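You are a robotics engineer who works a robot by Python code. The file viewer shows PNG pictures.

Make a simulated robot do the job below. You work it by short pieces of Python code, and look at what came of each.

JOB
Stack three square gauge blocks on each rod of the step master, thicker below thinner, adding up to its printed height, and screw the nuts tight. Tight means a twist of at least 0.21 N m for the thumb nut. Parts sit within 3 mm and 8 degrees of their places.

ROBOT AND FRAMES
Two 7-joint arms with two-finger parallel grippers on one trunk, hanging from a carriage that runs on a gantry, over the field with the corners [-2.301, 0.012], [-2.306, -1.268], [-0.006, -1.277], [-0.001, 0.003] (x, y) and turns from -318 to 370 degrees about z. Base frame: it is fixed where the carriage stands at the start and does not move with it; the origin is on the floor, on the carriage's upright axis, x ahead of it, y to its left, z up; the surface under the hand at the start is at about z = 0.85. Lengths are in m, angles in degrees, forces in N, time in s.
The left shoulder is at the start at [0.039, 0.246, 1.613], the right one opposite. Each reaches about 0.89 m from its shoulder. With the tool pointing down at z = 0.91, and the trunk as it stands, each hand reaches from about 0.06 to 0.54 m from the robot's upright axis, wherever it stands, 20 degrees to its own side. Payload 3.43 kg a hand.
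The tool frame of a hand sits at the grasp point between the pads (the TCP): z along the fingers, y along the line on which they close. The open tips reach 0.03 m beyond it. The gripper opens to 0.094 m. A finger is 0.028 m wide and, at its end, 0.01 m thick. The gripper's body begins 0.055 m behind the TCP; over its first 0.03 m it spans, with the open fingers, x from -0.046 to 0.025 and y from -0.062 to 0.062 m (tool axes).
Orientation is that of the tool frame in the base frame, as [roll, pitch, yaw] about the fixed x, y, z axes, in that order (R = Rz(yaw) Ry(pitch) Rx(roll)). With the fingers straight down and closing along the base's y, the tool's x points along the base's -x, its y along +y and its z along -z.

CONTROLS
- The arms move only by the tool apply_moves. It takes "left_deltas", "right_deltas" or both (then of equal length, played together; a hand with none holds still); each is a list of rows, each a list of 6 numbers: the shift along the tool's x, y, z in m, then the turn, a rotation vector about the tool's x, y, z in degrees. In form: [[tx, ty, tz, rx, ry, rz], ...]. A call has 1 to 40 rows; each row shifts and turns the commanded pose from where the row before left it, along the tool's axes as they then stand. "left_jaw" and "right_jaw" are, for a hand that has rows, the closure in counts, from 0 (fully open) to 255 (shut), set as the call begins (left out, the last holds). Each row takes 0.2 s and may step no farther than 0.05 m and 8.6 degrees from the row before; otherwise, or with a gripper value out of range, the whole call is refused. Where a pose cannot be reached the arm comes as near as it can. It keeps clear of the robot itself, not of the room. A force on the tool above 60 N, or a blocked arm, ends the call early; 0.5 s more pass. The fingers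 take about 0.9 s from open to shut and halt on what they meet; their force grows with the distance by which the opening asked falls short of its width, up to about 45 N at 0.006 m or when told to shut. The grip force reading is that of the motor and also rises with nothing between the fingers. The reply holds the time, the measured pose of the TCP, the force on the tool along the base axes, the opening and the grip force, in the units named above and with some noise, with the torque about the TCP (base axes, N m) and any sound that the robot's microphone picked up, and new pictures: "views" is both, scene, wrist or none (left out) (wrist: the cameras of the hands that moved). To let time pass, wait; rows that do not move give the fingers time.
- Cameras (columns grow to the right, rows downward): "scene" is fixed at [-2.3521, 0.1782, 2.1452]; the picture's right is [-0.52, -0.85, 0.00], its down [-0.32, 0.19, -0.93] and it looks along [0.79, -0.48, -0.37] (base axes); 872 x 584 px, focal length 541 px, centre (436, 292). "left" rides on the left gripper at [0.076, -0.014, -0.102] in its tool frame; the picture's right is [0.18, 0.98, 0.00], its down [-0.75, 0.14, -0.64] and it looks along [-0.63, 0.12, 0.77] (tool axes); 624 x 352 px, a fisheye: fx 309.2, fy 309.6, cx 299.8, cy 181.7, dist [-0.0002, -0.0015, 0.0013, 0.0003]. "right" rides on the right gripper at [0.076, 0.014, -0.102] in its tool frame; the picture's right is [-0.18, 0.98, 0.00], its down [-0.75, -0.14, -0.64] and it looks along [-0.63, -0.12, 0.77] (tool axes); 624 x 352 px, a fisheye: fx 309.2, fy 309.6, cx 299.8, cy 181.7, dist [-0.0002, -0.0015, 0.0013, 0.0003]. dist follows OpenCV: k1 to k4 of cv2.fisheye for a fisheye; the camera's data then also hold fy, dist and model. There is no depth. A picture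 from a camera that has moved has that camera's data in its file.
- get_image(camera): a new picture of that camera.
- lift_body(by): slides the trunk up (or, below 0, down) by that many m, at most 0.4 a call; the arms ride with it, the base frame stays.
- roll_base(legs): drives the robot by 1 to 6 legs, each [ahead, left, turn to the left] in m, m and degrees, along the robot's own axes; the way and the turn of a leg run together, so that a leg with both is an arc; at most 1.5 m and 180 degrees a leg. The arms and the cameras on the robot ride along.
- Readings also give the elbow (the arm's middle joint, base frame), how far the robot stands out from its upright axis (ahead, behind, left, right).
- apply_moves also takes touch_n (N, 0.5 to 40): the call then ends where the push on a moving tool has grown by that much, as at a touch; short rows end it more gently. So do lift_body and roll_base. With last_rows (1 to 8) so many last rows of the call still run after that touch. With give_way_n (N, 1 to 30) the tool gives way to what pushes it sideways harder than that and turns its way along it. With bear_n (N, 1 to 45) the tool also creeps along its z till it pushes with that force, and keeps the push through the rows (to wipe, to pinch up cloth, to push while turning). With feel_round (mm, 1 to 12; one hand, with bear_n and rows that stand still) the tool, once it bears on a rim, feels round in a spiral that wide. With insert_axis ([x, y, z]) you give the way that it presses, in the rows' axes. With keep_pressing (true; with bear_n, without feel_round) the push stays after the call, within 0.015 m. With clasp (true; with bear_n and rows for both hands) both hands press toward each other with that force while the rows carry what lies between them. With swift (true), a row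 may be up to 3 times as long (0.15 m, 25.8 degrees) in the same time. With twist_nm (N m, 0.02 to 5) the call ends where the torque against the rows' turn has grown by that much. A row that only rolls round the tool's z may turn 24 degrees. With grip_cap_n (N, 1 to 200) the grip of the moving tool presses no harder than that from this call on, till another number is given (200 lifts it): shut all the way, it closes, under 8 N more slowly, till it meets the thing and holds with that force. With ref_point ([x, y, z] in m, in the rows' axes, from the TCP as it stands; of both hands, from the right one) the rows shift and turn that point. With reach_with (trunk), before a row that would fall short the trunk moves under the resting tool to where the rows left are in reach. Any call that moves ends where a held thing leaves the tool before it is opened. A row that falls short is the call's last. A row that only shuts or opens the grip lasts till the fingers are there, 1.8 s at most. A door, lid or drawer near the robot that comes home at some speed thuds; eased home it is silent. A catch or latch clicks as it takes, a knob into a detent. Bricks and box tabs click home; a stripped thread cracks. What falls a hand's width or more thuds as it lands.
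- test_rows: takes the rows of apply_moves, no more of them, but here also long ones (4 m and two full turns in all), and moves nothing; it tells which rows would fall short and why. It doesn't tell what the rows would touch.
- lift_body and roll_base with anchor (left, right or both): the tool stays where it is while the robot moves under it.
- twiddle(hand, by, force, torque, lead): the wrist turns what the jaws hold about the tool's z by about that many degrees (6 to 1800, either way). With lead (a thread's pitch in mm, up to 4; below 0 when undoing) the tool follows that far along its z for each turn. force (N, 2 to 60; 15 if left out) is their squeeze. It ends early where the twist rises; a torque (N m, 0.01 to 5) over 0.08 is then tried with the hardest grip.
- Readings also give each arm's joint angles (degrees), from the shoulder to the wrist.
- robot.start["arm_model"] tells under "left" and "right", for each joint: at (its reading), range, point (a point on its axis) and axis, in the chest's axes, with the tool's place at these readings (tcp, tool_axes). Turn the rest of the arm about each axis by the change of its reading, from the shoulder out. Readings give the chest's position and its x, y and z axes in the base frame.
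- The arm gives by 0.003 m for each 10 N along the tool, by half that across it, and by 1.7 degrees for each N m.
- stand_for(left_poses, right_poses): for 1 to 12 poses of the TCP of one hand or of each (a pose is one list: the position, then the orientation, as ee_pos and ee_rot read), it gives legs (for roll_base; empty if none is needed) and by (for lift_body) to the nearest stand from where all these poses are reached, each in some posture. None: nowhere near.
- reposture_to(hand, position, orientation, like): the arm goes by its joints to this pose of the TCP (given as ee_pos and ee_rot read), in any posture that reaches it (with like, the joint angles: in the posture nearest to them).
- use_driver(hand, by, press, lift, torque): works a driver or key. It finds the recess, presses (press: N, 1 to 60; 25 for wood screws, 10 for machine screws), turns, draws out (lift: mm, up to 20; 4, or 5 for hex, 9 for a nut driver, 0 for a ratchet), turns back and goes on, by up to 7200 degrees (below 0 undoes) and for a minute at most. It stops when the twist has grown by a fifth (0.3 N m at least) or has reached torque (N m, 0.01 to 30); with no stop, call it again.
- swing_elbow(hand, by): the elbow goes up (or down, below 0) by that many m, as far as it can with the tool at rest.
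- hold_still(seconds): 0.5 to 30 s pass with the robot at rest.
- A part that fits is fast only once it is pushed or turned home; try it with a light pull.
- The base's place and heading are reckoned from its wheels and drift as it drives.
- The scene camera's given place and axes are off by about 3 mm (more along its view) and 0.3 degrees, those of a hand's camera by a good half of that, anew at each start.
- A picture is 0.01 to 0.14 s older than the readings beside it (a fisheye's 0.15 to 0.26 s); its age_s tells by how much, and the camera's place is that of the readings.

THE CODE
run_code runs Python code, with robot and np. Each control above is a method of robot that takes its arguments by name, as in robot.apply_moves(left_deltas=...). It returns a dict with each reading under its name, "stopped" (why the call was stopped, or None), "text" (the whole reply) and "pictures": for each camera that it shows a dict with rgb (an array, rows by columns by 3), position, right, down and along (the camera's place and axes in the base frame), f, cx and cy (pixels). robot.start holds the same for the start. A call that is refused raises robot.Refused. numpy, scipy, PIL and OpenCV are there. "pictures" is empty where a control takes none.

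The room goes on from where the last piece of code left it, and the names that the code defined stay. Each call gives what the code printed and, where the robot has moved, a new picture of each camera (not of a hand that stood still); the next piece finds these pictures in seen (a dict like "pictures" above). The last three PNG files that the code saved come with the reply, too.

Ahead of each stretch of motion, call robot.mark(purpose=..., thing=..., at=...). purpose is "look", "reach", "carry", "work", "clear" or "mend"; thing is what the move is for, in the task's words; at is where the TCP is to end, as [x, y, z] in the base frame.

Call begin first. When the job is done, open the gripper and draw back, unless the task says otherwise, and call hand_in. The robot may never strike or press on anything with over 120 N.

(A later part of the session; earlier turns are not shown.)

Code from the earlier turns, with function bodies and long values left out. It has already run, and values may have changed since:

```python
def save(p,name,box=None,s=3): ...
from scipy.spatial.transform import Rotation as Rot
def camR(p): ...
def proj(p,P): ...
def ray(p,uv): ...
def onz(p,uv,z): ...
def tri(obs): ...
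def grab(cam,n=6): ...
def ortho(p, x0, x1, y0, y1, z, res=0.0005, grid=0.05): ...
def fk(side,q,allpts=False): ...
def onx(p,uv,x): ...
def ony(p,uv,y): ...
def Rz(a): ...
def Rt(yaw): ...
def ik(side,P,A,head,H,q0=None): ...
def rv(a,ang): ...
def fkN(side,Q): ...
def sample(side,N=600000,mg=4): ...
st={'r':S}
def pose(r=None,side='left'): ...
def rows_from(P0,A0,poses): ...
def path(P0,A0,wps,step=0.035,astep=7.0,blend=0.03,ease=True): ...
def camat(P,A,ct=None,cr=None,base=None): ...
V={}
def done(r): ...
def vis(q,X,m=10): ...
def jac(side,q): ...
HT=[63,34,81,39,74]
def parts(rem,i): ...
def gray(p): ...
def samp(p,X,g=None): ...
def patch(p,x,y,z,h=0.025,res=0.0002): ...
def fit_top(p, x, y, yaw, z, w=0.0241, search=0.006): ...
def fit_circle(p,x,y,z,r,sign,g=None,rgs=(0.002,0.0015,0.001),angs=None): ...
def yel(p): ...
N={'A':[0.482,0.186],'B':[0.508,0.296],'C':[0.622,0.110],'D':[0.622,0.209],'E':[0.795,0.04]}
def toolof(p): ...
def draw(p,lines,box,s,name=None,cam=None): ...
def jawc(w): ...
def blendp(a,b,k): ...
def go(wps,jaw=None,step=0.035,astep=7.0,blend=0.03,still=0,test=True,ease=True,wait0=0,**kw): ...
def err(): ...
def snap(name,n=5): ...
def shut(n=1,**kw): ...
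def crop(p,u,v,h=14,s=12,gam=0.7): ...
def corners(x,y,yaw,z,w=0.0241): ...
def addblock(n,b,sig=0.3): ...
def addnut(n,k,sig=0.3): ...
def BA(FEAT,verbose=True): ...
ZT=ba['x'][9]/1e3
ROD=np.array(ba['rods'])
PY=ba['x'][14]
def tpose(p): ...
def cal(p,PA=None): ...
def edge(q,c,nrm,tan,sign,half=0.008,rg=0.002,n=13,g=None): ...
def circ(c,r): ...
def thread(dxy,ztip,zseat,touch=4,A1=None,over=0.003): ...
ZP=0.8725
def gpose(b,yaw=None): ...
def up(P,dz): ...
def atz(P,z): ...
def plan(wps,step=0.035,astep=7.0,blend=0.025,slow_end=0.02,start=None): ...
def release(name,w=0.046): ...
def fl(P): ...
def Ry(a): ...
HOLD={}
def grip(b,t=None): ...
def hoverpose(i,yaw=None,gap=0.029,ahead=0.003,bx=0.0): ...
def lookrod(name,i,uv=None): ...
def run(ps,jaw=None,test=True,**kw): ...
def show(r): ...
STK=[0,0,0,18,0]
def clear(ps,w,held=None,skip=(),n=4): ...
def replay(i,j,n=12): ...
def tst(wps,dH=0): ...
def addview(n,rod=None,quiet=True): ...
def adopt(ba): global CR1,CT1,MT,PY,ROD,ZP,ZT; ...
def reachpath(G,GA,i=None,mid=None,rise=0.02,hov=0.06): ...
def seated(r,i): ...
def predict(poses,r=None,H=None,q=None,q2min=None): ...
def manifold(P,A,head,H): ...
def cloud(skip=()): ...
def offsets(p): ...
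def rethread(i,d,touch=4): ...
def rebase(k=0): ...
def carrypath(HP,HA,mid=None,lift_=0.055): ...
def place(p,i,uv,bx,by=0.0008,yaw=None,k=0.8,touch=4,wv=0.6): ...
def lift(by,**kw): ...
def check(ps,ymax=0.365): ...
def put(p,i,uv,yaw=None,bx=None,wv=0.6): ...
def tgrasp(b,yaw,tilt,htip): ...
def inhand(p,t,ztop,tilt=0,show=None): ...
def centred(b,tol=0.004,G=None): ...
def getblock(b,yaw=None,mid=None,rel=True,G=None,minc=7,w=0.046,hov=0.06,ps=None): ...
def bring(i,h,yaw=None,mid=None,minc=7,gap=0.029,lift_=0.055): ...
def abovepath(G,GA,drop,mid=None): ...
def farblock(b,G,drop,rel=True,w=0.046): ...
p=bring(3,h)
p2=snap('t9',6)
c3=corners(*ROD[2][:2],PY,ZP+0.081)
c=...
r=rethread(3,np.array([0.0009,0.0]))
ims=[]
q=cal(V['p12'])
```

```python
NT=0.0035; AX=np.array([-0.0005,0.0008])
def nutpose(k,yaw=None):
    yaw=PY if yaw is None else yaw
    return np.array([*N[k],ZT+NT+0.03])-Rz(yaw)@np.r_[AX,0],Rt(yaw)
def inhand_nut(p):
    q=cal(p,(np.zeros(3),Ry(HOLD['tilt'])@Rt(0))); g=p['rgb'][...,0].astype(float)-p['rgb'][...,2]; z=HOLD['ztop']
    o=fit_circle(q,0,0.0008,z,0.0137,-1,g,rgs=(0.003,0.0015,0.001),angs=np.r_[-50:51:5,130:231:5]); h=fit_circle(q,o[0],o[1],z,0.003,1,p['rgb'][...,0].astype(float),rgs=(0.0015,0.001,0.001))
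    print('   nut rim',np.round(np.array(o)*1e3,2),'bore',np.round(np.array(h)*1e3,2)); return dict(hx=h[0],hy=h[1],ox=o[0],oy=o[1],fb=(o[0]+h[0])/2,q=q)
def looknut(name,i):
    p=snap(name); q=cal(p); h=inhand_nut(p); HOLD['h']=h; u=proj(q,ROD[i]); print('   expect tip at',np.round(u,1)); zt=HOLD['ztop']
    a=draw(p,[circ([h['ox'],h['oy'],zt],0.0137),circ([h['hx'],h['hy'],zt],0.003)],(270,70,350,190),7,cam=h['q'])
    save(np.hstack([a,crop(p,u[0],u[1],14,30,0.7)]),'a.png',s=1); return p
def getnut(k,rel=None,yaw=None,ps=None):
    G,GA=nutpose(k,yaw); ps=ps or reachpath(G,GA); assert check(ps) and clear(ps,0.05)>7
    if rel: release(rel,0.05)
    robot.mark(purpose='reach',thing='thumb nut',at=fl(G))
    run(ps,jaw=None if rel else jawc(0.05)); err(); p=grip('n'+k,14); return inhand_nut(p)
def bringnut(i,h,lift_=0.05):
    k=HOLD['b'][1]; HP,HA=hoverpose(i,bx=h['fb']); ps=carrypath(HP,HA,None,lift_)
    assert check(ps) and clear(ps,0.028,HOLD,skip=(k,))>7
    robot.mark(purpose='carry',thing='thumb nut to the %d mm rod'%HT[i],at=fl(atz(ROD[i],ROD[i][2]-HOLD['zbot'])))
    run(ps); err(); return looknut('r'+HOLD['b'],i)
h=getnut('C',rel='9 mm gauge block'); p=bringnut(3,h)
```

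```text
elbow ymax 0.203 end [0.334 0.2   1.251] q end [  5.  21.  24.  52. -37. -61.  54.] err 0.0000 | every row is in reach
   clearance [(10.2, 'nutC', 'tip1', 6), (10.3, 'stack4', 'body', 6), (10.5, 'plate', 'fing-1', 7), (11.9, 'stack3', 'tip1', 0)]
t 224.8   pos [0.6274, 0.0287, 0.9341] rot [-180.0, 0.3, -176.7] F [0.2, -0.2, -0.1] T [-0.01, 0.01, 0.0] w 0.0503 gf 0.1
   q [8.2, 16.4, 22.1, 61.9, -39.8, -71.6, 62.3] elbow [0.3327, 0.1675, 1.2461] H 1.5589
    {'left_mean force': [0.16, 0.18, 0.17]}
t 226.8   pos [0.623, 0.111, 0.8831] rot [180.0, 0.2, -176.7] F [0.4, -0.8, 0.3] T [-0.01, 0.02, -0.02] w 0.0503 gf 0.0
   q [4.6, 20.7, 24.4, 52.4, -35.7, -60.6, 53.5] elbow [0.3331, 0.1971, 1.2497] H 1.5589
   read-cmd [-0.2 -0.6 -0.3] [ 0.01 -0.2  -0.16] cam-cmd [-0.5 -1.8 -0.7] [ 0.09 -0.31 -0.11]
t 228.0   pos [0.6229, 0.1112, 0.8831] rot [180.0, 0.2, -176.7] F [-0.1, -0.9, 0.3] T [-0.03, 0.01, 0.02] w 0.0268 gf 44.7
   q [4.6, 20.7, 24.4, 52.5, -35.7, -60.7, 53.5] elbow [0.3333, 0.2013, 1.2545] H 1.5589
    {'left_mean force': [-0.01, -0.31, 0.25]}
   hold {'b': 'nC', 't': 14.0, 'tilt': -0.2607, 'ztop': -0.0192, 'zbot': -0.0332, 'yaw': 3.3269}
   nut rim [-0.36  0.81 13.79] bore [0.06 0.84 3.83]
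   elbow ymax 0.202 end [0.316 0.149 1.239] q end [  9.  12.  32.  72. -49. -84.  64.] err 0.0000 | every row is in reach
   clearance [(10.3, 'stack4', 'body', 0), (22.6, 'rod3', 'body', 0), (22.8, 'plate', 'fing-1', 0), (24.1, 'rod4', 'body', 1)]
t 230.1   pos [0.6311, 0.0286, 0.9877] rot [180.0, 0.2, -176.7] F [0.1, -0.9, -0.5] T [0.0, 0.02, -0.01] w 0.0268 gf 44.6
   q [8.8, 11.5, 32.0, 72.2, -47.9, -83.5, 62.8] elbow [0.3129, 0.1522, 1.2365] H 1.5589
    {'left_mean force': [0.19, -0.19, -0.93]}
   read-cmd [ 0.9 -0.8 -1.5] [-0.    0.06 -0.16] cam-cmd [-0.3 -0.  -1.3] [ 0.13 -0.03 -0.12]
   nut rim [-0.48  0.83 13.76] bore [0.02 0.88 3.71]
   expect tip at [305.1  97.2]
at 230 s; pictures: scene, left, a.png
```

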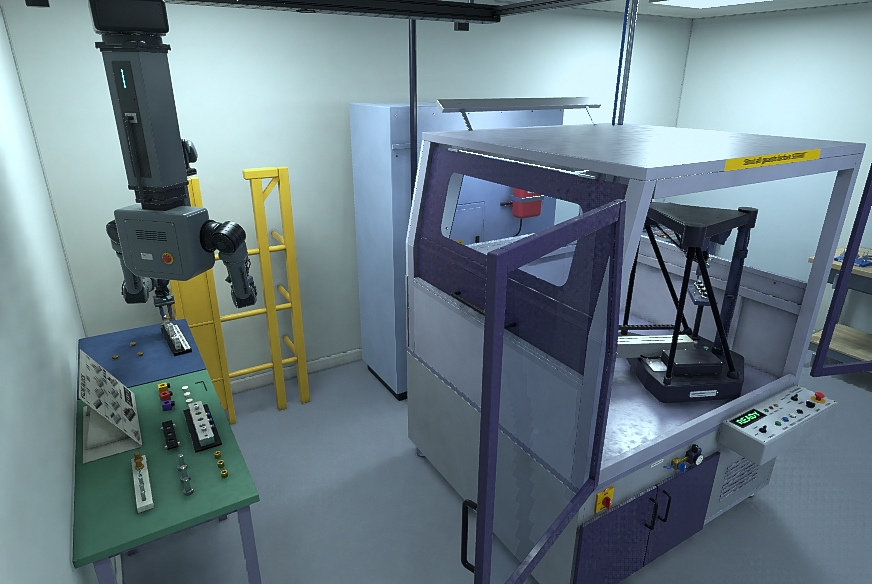

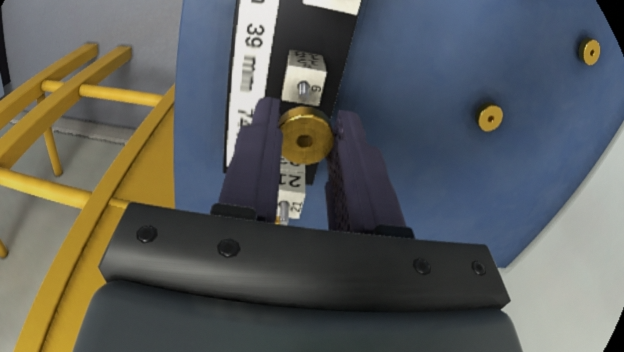

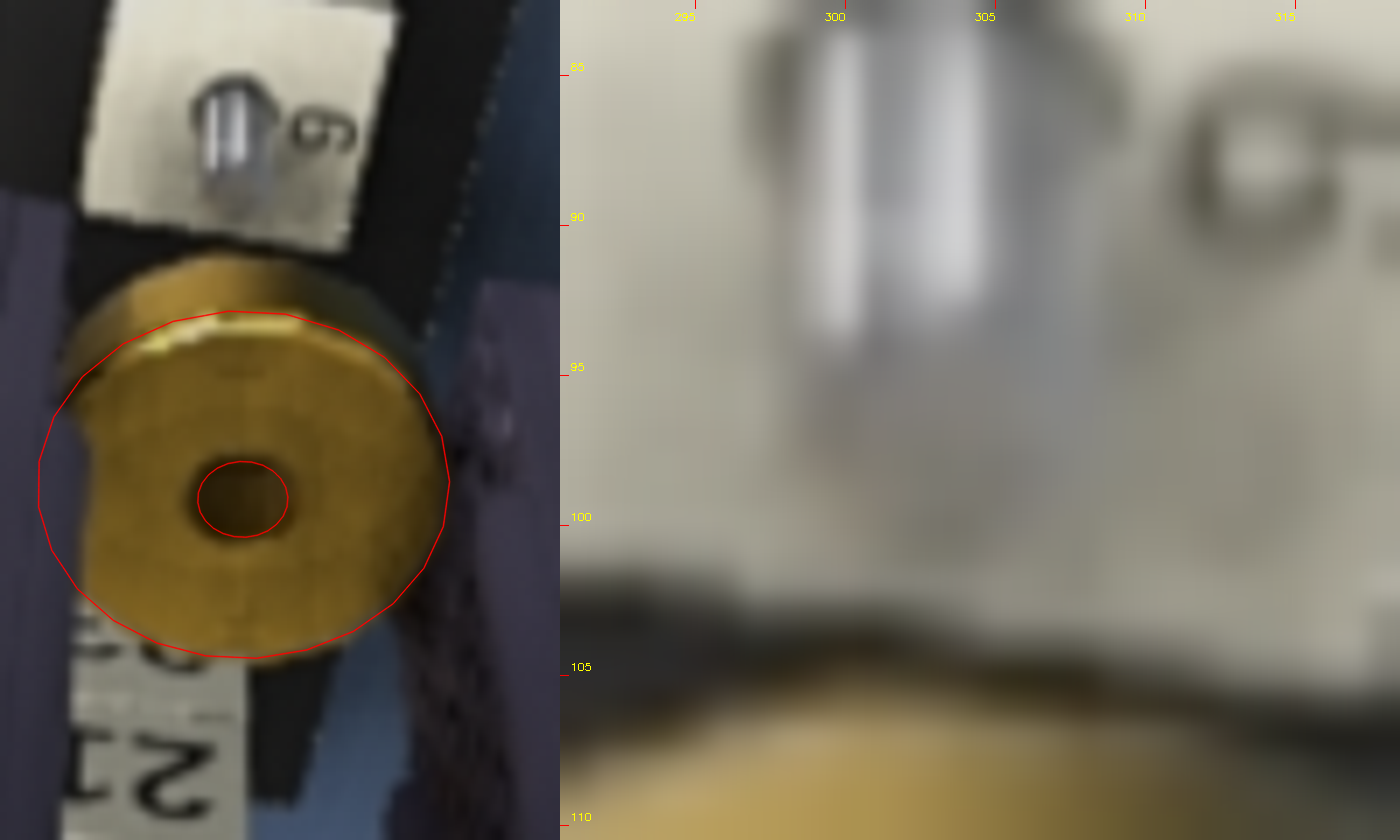

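```python
offsets(p)
def setnut(p,i,uv,wv=0.6,bx=None,touch=3):
    h=HOLD['h']; bx=h['hx'] if bx is None else bx; P,A=tpose(p); Xr=onz(cal(p),uv,ROD[i][2]); print('   rod diff',np.round((Xr-ROD[i])*1e3,1))
    Aw=Rz(PY)@Ry(HOLD['tilt'])@Rt(0); print('   turn needed',np.round(Rot.from_matrix(Aw@A.T).as_rotvec(degrees=True),2))
    off=A@(Ry(HOLD['tilt'])@Rt(0)).T@np.array([bx,0.0008,HOLD['zbot']]); d1=(Xr-off-P)[:2]; d2=(ROD[i]-off-st['cmd'][0])[:2]; d=wv*d1+(1-wv)*d2
    print('   shift seen',np.round(d1*1e3,2),'reckoned',np.round(d2*1e3,2))
    P0,A0=st['cmd']; zt=ROD[i][2]-HOLD['zbot']; z1=zt+0.004
    ps=[(np.r_[P0[:2]+d*k,P0[2]+(z1-P0[2])*m],A0) for k,m in((0.6,0.25),(1,0.55),(1,1))]+[(np.r_[P0[:2]+d,z],A0) for z in np.arange(z1-0.0015,zt-0.014,-0.0015)]
    r=run(ps,touch_n=touch); err(); print('   sunk over the tip by %.1f mm (cmd %.1f)'%((zt-r['left_ee_pos'][2])*1e3,(zt-st['cmd'][0][2])*1e3)); return r
r=setnut(p,3,(303.6,97.0)); print(r['text']); p2=snap('tnC'); offsets(p2); inhand_nut(p2); save(p2,'a.png',(250,40,370,190),7)
```

```text
[0.6305 0.029  0.9878] [('B', 0.4, -1.7, 13.8), ('C', -0.1, 0.3, 13.3), ('D', 0.1, -1.4, 13.7), ('stack3', -0.5, -1.3, 3.7, 24.1)]
   rod diff [ 0.1 -0.9  0. ]
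   turn needed [-0.06 -0.02  0.14]
   shift seen [-3.34 -0.67] reckoned [-3.15 -0.23]
t 234.0 STOP stopped in row 15 (left hand): the force on the tool changed by as much as was asked; the comma pos [0.6268, 0.0287, 0.9476] rot [180.0, 0.2, -176.7] F [0.4, 0.6, 1.3] T [-0.02, 0.0, 0.0] w 0.0268 gf 45.5
   q [8.1, 15.7, 24.2, 64.6, -43.0, -74.3, 63.8] elbow [0.3289, 0.1679, 1.2416] H 1.5593
   read-cmd [-0.1 -0.2  0. ] [-0.    0.06 -0.16] cam-cmd [-0.4 -0.1  0.7] [ 0.09 -0.02 -0.23]
   sunk over the tip by 12.6 mm (cmd 12.6)
t: 234.0
left_ee_pos: [0.6268, 0.0287, 0.9476]
left_ee_rot: [180.0, 0.2, -176.7]
left_wrist_force: [0.4, 0.6, 1.3]
left_torque: [-0.02, 0.0, 0.0]
left_grip_width: 0.0268
left_finger_force: 45.5
left_joint angles: [8.1, 15.7, 24.2, 64.6, -43.0, -74.3, 63.8]
left_elbow: [0.3289, 0.1679, 1.2416]
right_ee_pos: [0.3359, -0.3207, 1.1209]
right_ee_rot: [180.0, 0.0, 134.7]
right_wrist_force: [0.3, -0.7, 0.4]
right_torque: [0.03, -0.01, 0.01]
right_grip_width: 0.094
right_finger_force: 0.1
right_joint angles: [19.3, -7.3, -38.2, 84.4, 24.6, -105.3, 14.6]
right_elbow: [-0.0095, -0.2532, 1.2514]
left joints allow a turn about the tool's z of: [310.0, -290.0]
trunk travel left (down, up): [-0.712, 0.069]
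robot x, y, heading: [-0.002, -0.0008, -45.3]
stands out: [0.512, 0.094, 0.535, 0.31]
chest position: [-0.0015, -0.0001, 1.5593]
chest axes: [[0.7038, -0.7104, 0.0001], [0.7104, 0.7038, 0.0001], [-0.0001, 0.0, 1.0]]
stopped in row 15 (left hand): the force on the tool changed by as much as was asked; the commanded pose now lies on the row's line, as far along as the tool got
[0.6267 0.0288 0.948 ] [('D', -0.7, -0.9, 13.7), ('stack3', -5.0, -1.2, 5.2, 24.6)]
   nut rim [-0.35  0.78 13.77] bore [-0.16  0.71  3.59]
at 234 s; pictures: scene, left, a.png
```

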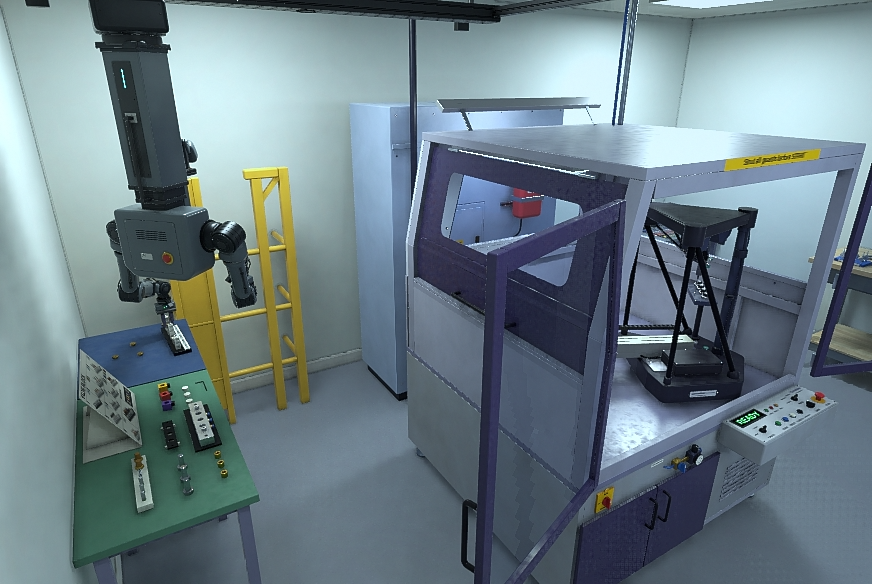

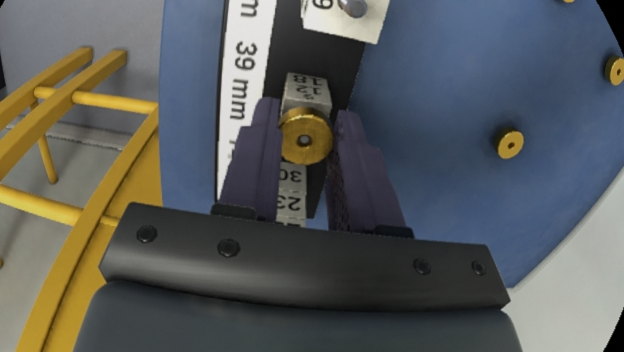

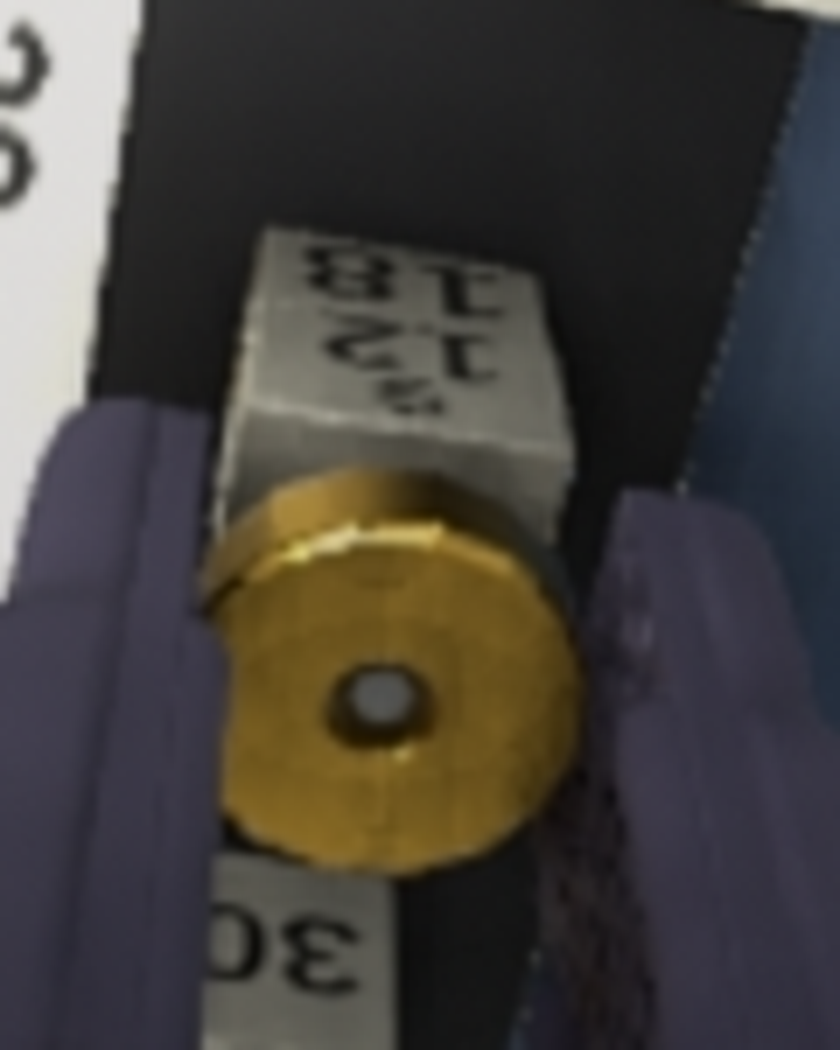

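```python
robot.mark(purpose='work',thing='thumb nut on the 39 mm rod',at=fl(up(st['cmd'][0],-0.003)))
r=done(robot.twiddle(hand='left',by=1500,lead=1.0,torque=0.32)); print(r['text'])
p3=snap('wnC'); save(p3,'a.png',(230,20,390,200),6)
```

```text
t 296.4   pos [0.6286, 0.029, 0.945] rot [-178.9, -0.1, -128.0] F [0.3, 0.2, 0.9] T [0.0, 0.01, 0.02] w 0.0421 gf 0.0
   q [46.3, 52.9, -87.9, 63.1, -47.5, -7.9, -166.1] elbow [0.4979, 0.2048, 1.4025] H 1.5592
    {'left_mean force': [0.05, 0.29, -0.05], 'fingers rolled': 1210.0, 'strokes': 7}
t: 296.4
left_ee_pos: [0.6286, 0.029, 0.945]
left_ee_rot: [-178.9, -0.1, -128.0]
left_wrist_force: [0.3, 0.2, 0.9]
left_mean force: [0.05, 0.29, -0.05]
left_torque: [0.0, 0.01, 0.02]
left_grip_width: 0.0421
left_finger_force: 0.0
left_joint angles: [46.3, 52.9, -87.9, 63.1, -47.5, -7.9, -166.1]
left_elbow: [0.4979, 0.2048, 1.4025]
right_ee_pos: [0.3358, -0.3207, 1.1209]
right_ee_rot: [180.0, 0.0, 134.7]
right_wrist_force: [-0.2, 0.1, 0.1]
right_mean force: [0.01, -0.18, 0.0]
right_torque: [0.0, 0.01, -0.03]
right_grip_width: 0.094
right_finger_force: 0.0
right_joint angles: [19.3, -7.3, -38.2, 84.4, 24.6, -105.3, 14.6]
right_elbow: [-0.0095, -0.2532, 1.2514]
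trunk travel left (down, up): [-0.712, 0.069]
robot x, y, heading: [-0.002, -0.0008, -45.3]
stands out: [0.512, 0.094, 0.565, 0.31]
chest position: [-0.0015, -0.0001, 1.5592]
chest axes: [[0.7038, -0.7104, 0.0], [0.7104, 0.7038, 0.0], [0.0, 0.0, 1.0]]
fingers rolled: 1210.0
strokes: 7
at 296 s; pictures: scene, left, a.png
```

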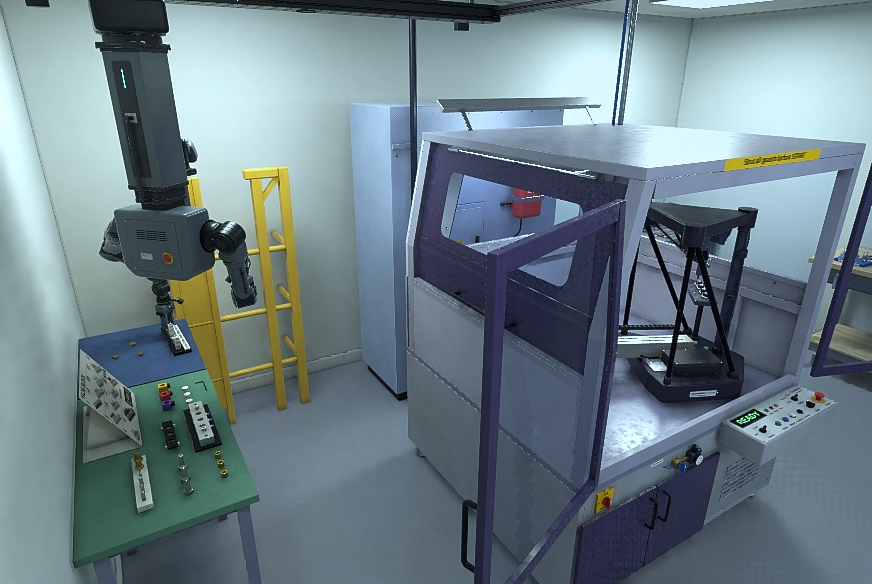

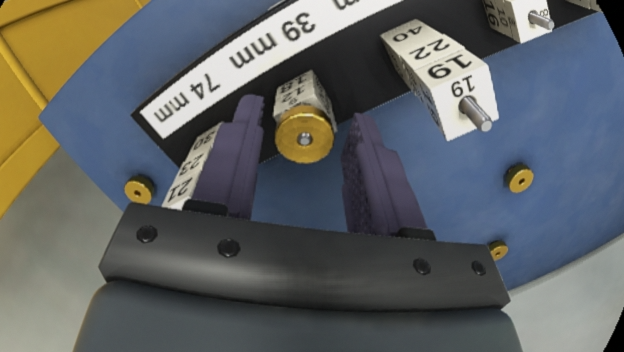

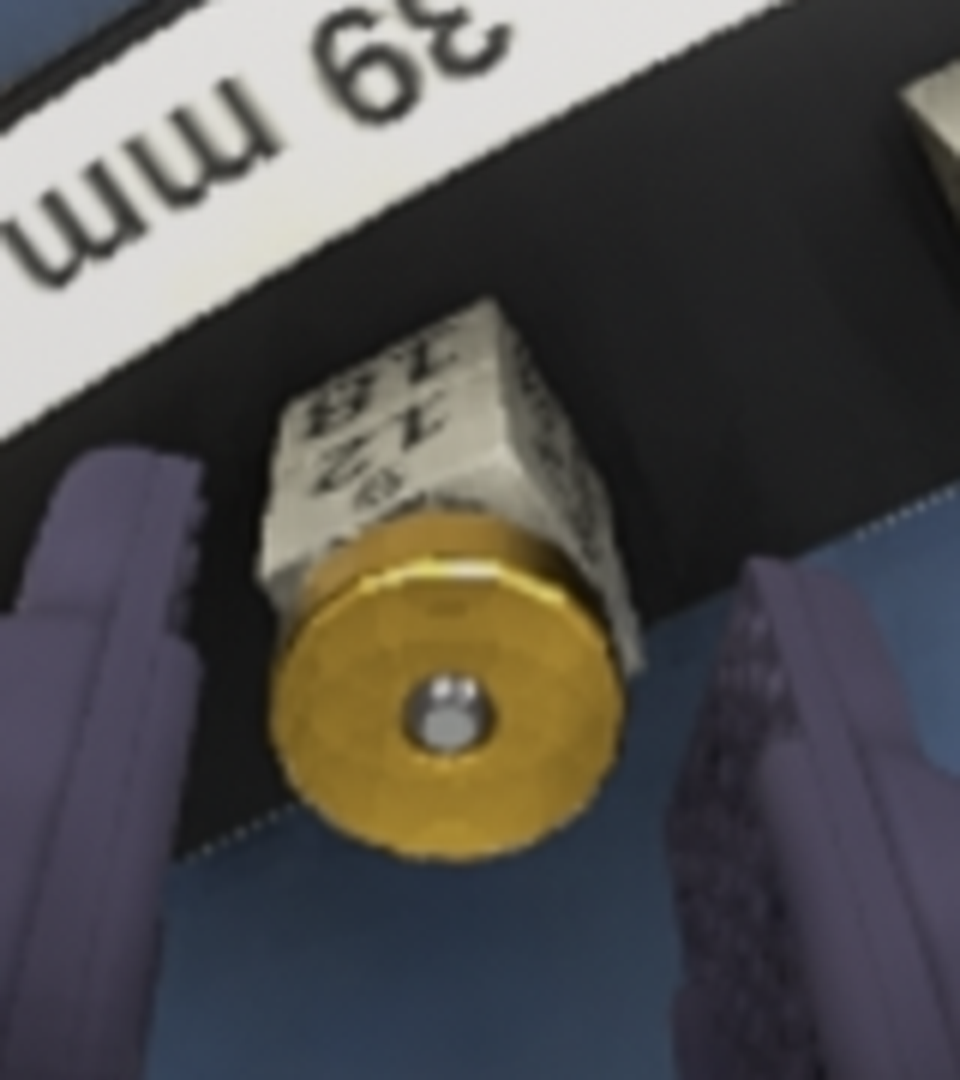

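```python
st['cmd']=blendp(pose(),toolof(p3),0.5); print(st['cmd'][0],Rot.from_matrix(st['cmd'][1]).as_euler('xyz',degrees=True))
q=cal(p3); g=p3['rgb'][...,0].astype(float)-p3['rgb'][...,2]
for z in(0.9254,0.9284):
    o=fit_circle(q,*ROD[3][:2],z,0.0137,-1,g,rgs=(0.003,0.0015,0.001)); hb=fit_circle(q,o[0],o[1],z,0.0036,1,p3['rgb'][...,0].astype(float),rgs=(0.001,0.001)); print(z,np.round(o,4),np.round(hb,4))
f=fit_top(q,*ROD[2][:2],PY,ZP+0.081,search=0.003); print({k:round(float(v),4) for k,v in f.items()})
for H in(1.50,1.56):
  for i in range(5):
    m=manifold(atz(ROD[i],ROD[i][2]+0.02),Rt(0),-45.3,H); print(H,i,'max elbow y',max(o[1][1] for o in m))
ls=[]
for i in range(1,5):
    for z in (ZP,ZP+STK[i]/1e3): c=corners(*ROD[i][:2],PY,z); ls.append(np.r_[c,c[:1]])
draw(p3,ls,(120,0,600,220),3,'a.png',q);
```

```text
[0.62858042 0.02879994 0.94501468] [-1.78989093e+02 -3.43810868e-02 -1.28031339e+02]
0.9254 [0.6277 0.0282 0.0137] [0.6277 0.0284 0.0038]
0.9284 [0.6268 0.0266 0.0134] [0.6268 0.0267 0.0037]
{'x': 0.5594, 'y': 0.0243, 'yaw': 3.1852, 'w': 0.024, 'hx': 0.5594, 'hy': 0.0248, 'hr': 0.0039, 'sc': 0.6287, 'z': 0.9534, 'rms': 0.0829}
1.5 0 max elbow y 0.32
1.5 1 max elbow y 0.31
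1.5 2 max elbow y 0.29
1.5 3 max elbow y 0.26
1.5 4 max elbow y 0.23
1.56 0 max elbow y 0.31
1.56 1 max elbow y 0.28
1.56 2 max elbow y 0.28
1.56 3 max elbow y 0.23
1.56 4 max elbow y 0.2
at 296 s; pictures: a.png
```

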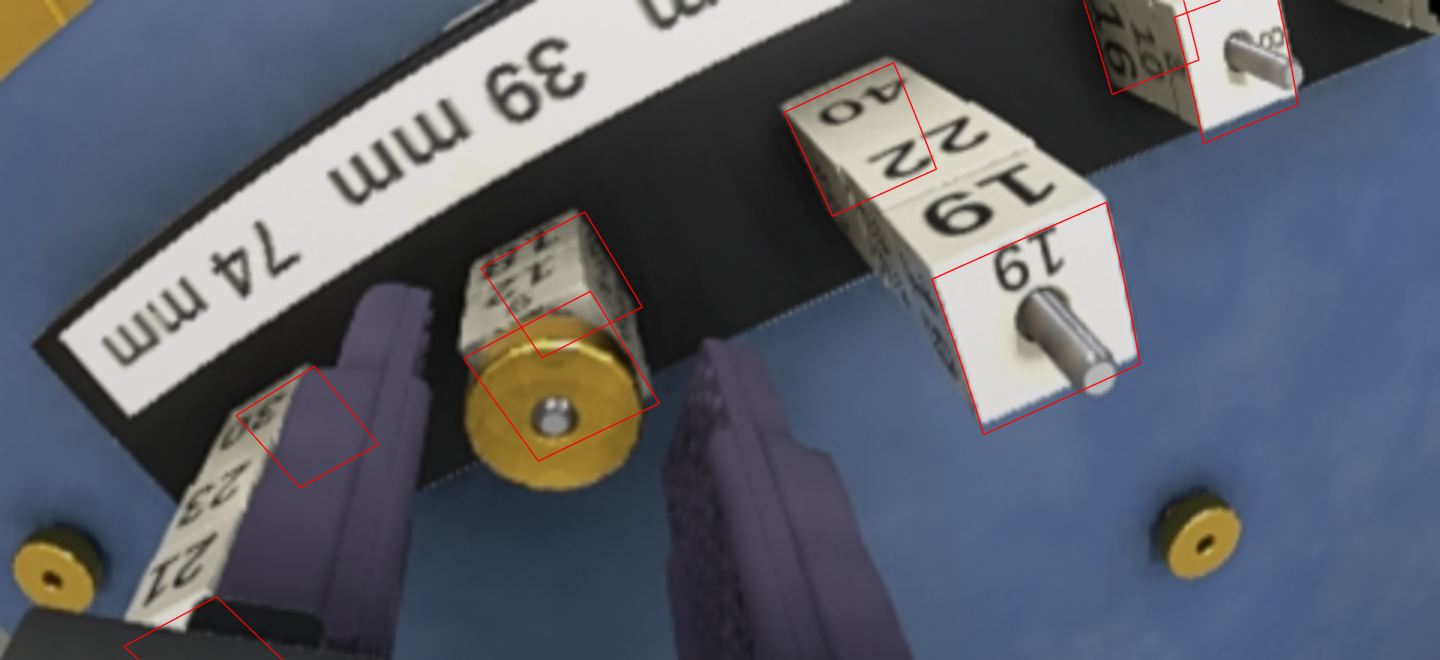

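```python
def yawof(A): return np.degrees(np.arctan2(-A[0,1],A[1,1]))
def spin(P0,A0,ang,dz=0,step=24):
    """rows that only roll about the tool's z (ang>0: clockwise from above)"""
    n=int(np.ceil(abs(ang)/step-1e-9)); return [(np.array(P0)+A0[:,2]*dz*k/n,A0@Rz(ang*k/n)) for k in range(1,n+1)]
P0,A0=st['cmd']; y0=yawof(A0); print(y0)
first=(np.array([0.6285,0.0283,0.9450]),Rt(y0+7))
ps=[first]+spin(*first,-(360+PY-y0-7))
for o in predict(ps,q2min=-5)[::2]: print(np.round(o[0]),np.round(o[1],3),round(o[2],4))
print(robot.test_rows(left_deltas=rows_from(*st['cmd'],ps))['text'])
```

```text
51.96926815529405
[  46.   52.  -86.   61.  -50.   -8. -160.] [0.497 0.199 1.399] 0.0
[  40.   51.  -74.   60.  -53.  -13. -119.] [0.487 0.206 1.384] 0.0
[ 34.  50. -62.  59. -56. -18. -77.] [0.475 0.212 1.369] 0.0
[ 28.  48. -49.  58. -59. -24. -36.] [0.462 0.216 1.353] 0.0
[ 23.  45. -36.  57. -61. -31.   4.] [0.447 0.217 1.335] 0.0
[ 18.  41. -23.  56. -63. -39.  43.] [0.429 0.215 1.317] 0.0
[ 14.  35.  -9.  56. -63. -48.  81.] [0.407 0.209 1.296] 0.0
every row is in reach
at 296 s; pictures: scene
```

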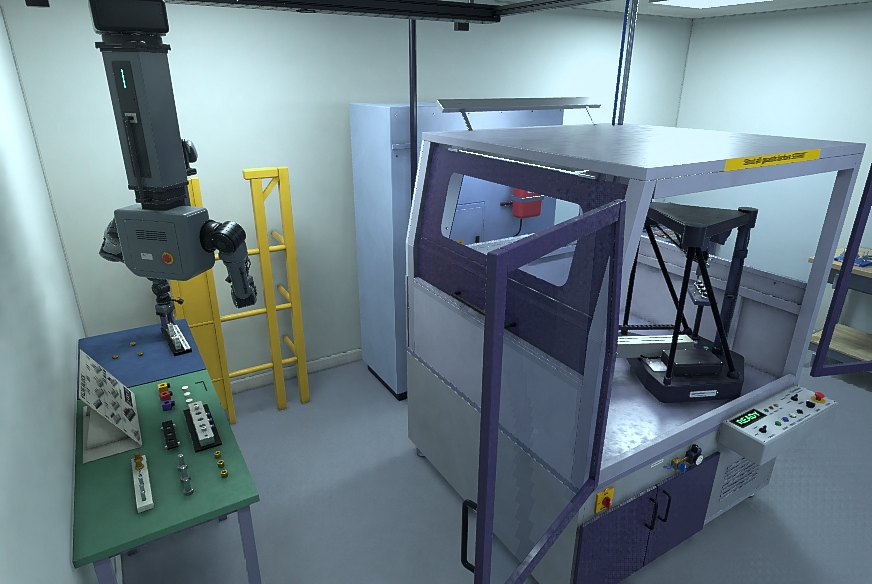

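```python
ps=[first]+spin(*first,-(360+PY+25-y0-7)); ps+=[ps[-1]]*2
r=run(ps); err()
def nutoff(p,i,z=None):
    q=cal(p); P,A=tpose(p); z=ZP+STK[i]/1e3+0.014 if z is None else z
    g=p['rgb'][...,0].astype(float)-p['rgb'][...,2]; o=fit_circle(q,*P[:2],z,0.0137,-1,g,rgs=(0.003,0.0015,0.001),angs=yawof(A)+np.r_[-60:61:5,120:241:5]); hb=fit_circle(q,o[0],o[1],z,0.0036,1,p['rgb'][...,0].astype(float),rgs=(0.001,0.001))
    ax=P+A[:,2]*(z-P[2])/A[2,2]; c=np.array([o[0],o[1],z])+Rz(yawof(A))@[0.0003,0,0]; d=Rz(-yawof(A))@(c-ax)
    print('   nut at',np.round(c[:2],4),'r %.2f'%(o[2]*1e3),'bore',np.round(hb,4),'off axis (fwd,left) mm',np.round(d[:2]*1e3,2),'yaw %.0f'%yawof(A)); return c,d[:2]
nutoff(V['tnC'],3,0.9284); nutoff(V['wnC'],3); p4=snap('bnC'); nutoff(p4,3); save(p4,'a.png',(230,20,390,200),6)
```

```text
t 299.9   pos [0.6282, 0.0292, 0.9448] rot [-179.8, -0.3, -150.9] F [0.2, 0.8, 0.2] T [-0.03, 0.02, 0.03] w 0.0421 gf 0.1
   q [11.0, 28.4, 6.1, 57.8, -60.1, -58.8, 117.9] elbow [0.3821, 0.1992, 1.2743] H 1.5592
    {'left_mean force': [0.6, 0.25, 0.06]}
   read-cmd [-0.3  0.9 -0.2] [-0.32  0.17  0.64] cam-cmd [-1.8  1.6 -1.1] [-0.17  0.06  0.59]
   nut at [0.6268 0.0296] r 13.77 bore [0.6268 0.0296 0.0036] off axis (fwd,left) mm [0.09 0.78] yaw 3
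   nut at [0.6278 0.0285] r 13.73 bore [0.6277 0.0284 0.0038] off axis (fwd,left) mm [-0.73  0.74] yaw 52
   nut at [0.6272 0.0291] r 13.54 bore [0.627  0.0291 0.0038] off axis (fwd,left) mm [-0.36 -0.27] yaw 29
at 300 s; pictures: scene, left, a.png
```

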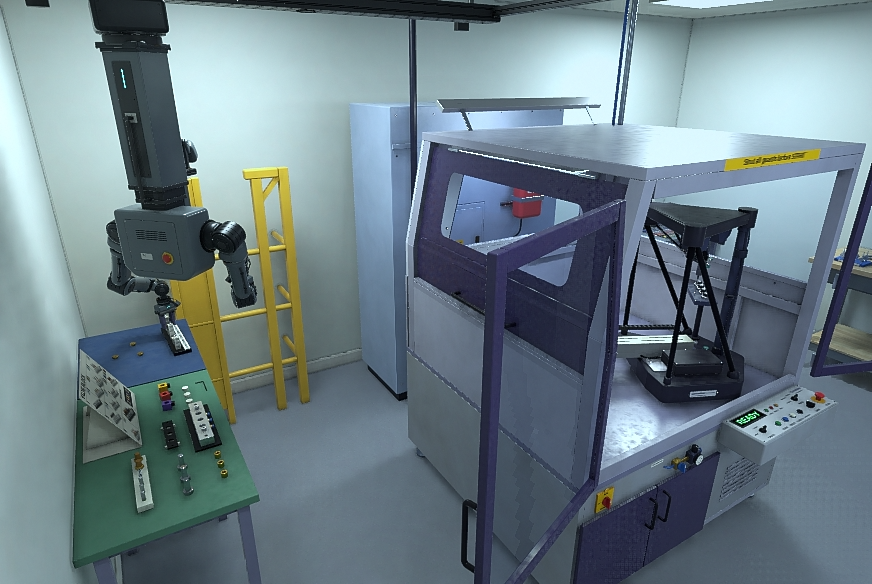

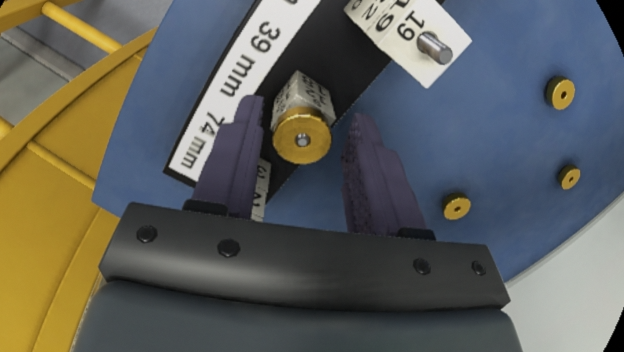

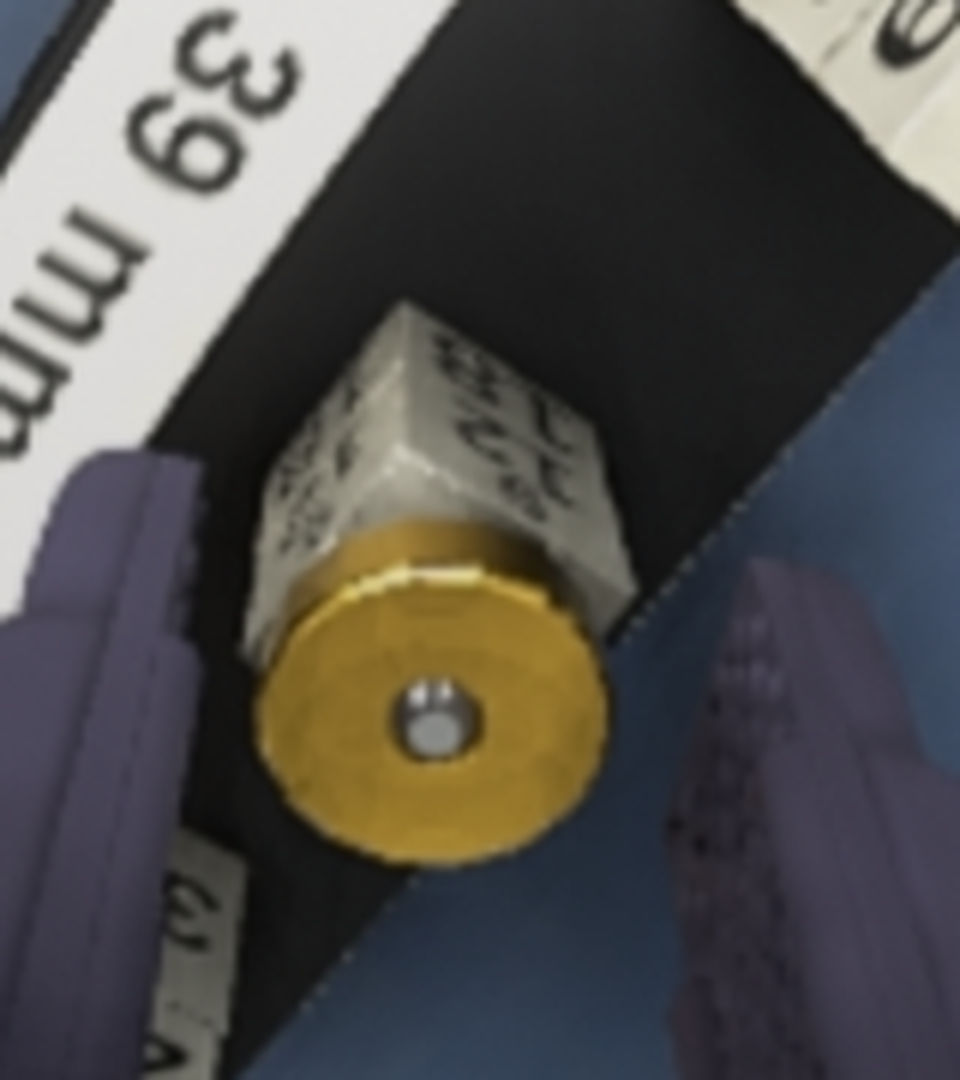

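```python
P0,A0=st['cmd']; r=run([(P0+Rz(yawof(A0))@[0,-0.001,0],A0)],jaw=255)
r=done(robot.twiddle(hand='left',by=200,lead=1.0,torque=0.32)); print(r['text'][-600:])
```

```text
t 301.0   pos [0.6278, 0.0306, 0.9457] rot [-179.7, -0.3, -151.3] F [1.4, 0.7, -0.6] T [0.02, 0.04, 0.03] w 0.0257 gf 45.6
   q [11.3, 28.4, 5.9, 57.5, -60.1, -58.8, 117.6] elbow [0.3811, 0.1966, 1.2729] H 1.5592
t 308.5   pos [0.628, 0.0288, 0.9443] rot [-180.0, 0.1, 8.4] F [-0.4, 0.2, -0.1] T [0.05, 0.0, 0.0] w 0.0413 gf 0.2
   q [30.0, 48.7, -53.8, 58.4, -57.9, -21.4, -45.3] elbow [0.4677, 0.2133, 1.356] H 1.5592
    {'left_mean force': [-0.06, -0.18, 0.02], 'fingers rolled': 200.0, 'strokes': 2}
3358, -0.3207, 1.121]
right_ee_rot: [180.0, 0.0, 134.7]
right_wrist_force: [-0.2, 0.3, -0.2]
right_mean force: [-0.01, 0.16, -0.2]
right_torque: [0.0, 0.03, 0.0]
right_grip_width: 0.094
right_finger_force: 0.0
right_joint angles: [19.3, -7.3, -38.2, 84.4, 24.6, -105.3, 14.6]
right_elbow: [-0.0095, -0.2532, 1.2514]
trunk travel left (down, up): [-0.712, 0.069]
robot x, y, heading: [-0.002, -0.0008, -45.3]
stands out: [0.512, 0.094, 0.565, 0.31]
chest position: [-0.0015, -0.0001, 1.5592]
chest axes: [[0.7038, -0.7104, 0.0], [0.7104, 0.7038, 0.0], [0.0, 0.0, 1.0]]
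fingers rolled: 200.0
strokes: 2
at 309 s; pictures: scene, left
```

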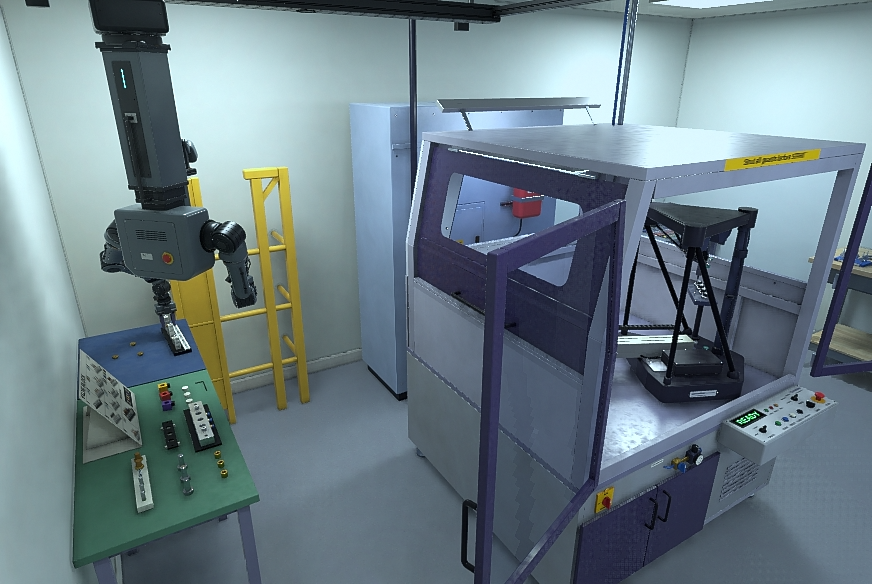

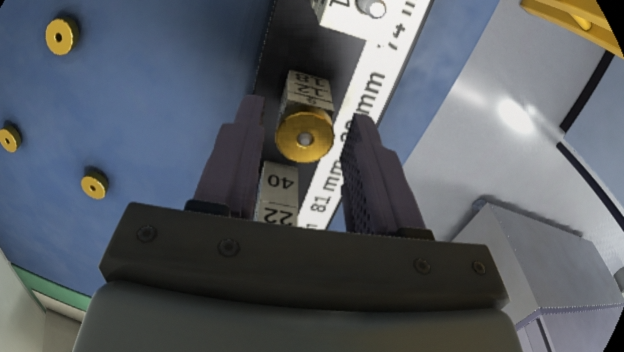

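```python
p5=snap('w2nC',8); st['cmd']=blendp(pose(),toolof(p5),0.5)
ims=[]
for n in('tnC','wnC','bnC','w2nC'):
    p=V[n]; ims.append(crop(p,304,137,42,5,0.8)); 
ims2=[crop(V[n],304,140,14,15,0.8) for n in('tnC','wnC','bnC','w2nC')]
save(np.vstack([np.hstack(ims),np.hstack(ims2)]),'a.png',s=1); nutoff(p5,3)
```

```text
nut at [0.6289 0.0285] r 13.77 bore [0.6289 0.0284 0.0041] off axis (fwd,left) mm [-1.55  0.82] yaw -172
at 309 s; pictures: a.png
```

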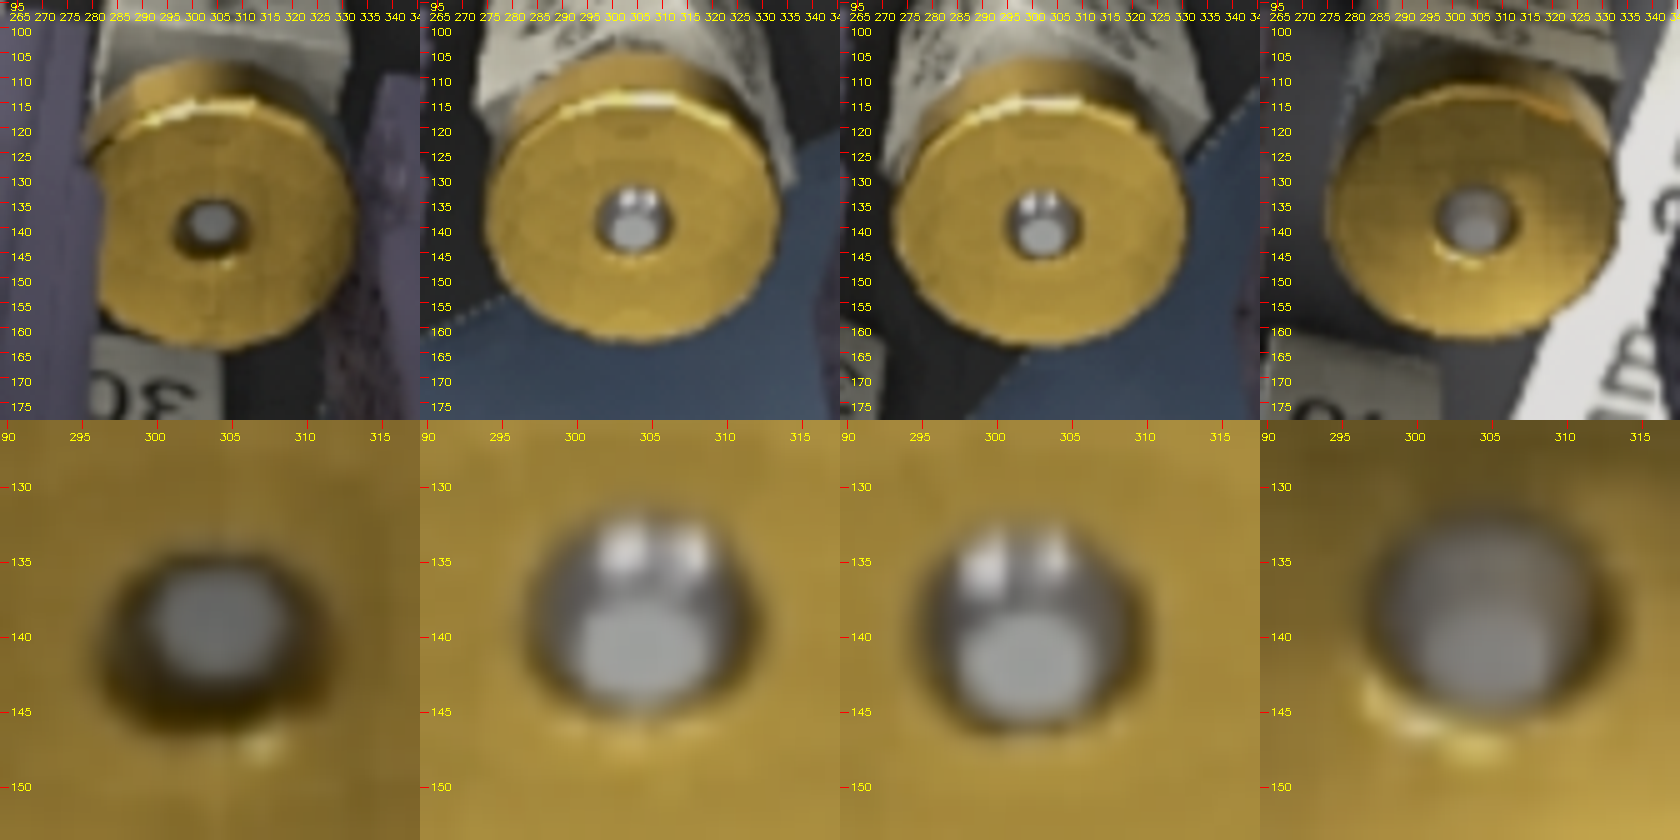

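```python
r=done(robot.twiddle(hand='left',by=400,lead=1.0,torque=0.32)); print(r['text'][-300:])
p6=snap('w3nC',8); st['cmd']=blendp(pose(),toolof(p6),0.5); nutoff(p6,3)
save(np.hstack([crop(p6,304,127,52,4,0.8)[:416,:416],crop(p6,304,140,13,16,0.8)]),'a.png',s=2)
```

```text
t 337.9 STOP the twist at the wrist rose to the torque asked for pos [0.6276, 0.0291, 0.9426] rot [179.7, -0.3, -76.0] F [0.6, 0.7, -0.1] T [0.01, -0.04, 0.01] w 0.041 gf 0.0
   q [44.4, 51.9, -83.8, 60.9, -49.7, -8.4, -116.4] elbow [0.4929, 0.204, 1.394] H 1.5592
    {'left_mean force': [0.25, 0.02, -0.04], 'fingers rolled': 262.0, 'strokes': 4}

robot x, y, heading: [-0.002, -0.0008, -45.3]
stands out: [0.521, 0.094, 0.563, 0.31]
chest position: [-0.0015, -0.0001, 1.5592]
chest axes: [[0.7038, -0.7104, 0.0], [0.7104, 0.7038, 0.0], [0.0, 0.0, 1.0]]
fingers rolled: 262.0
strokes: 4
stopped: the twist at the wrist rose to the torque asked for
   nut at [0.6276 0.0281] r 12.84 bore [0.6276 0.0272 0.0039] off axis (fwd,left) mm [-0.37  0.56] yaw 104
at 338 s; pictures: scene, left, a.png
```

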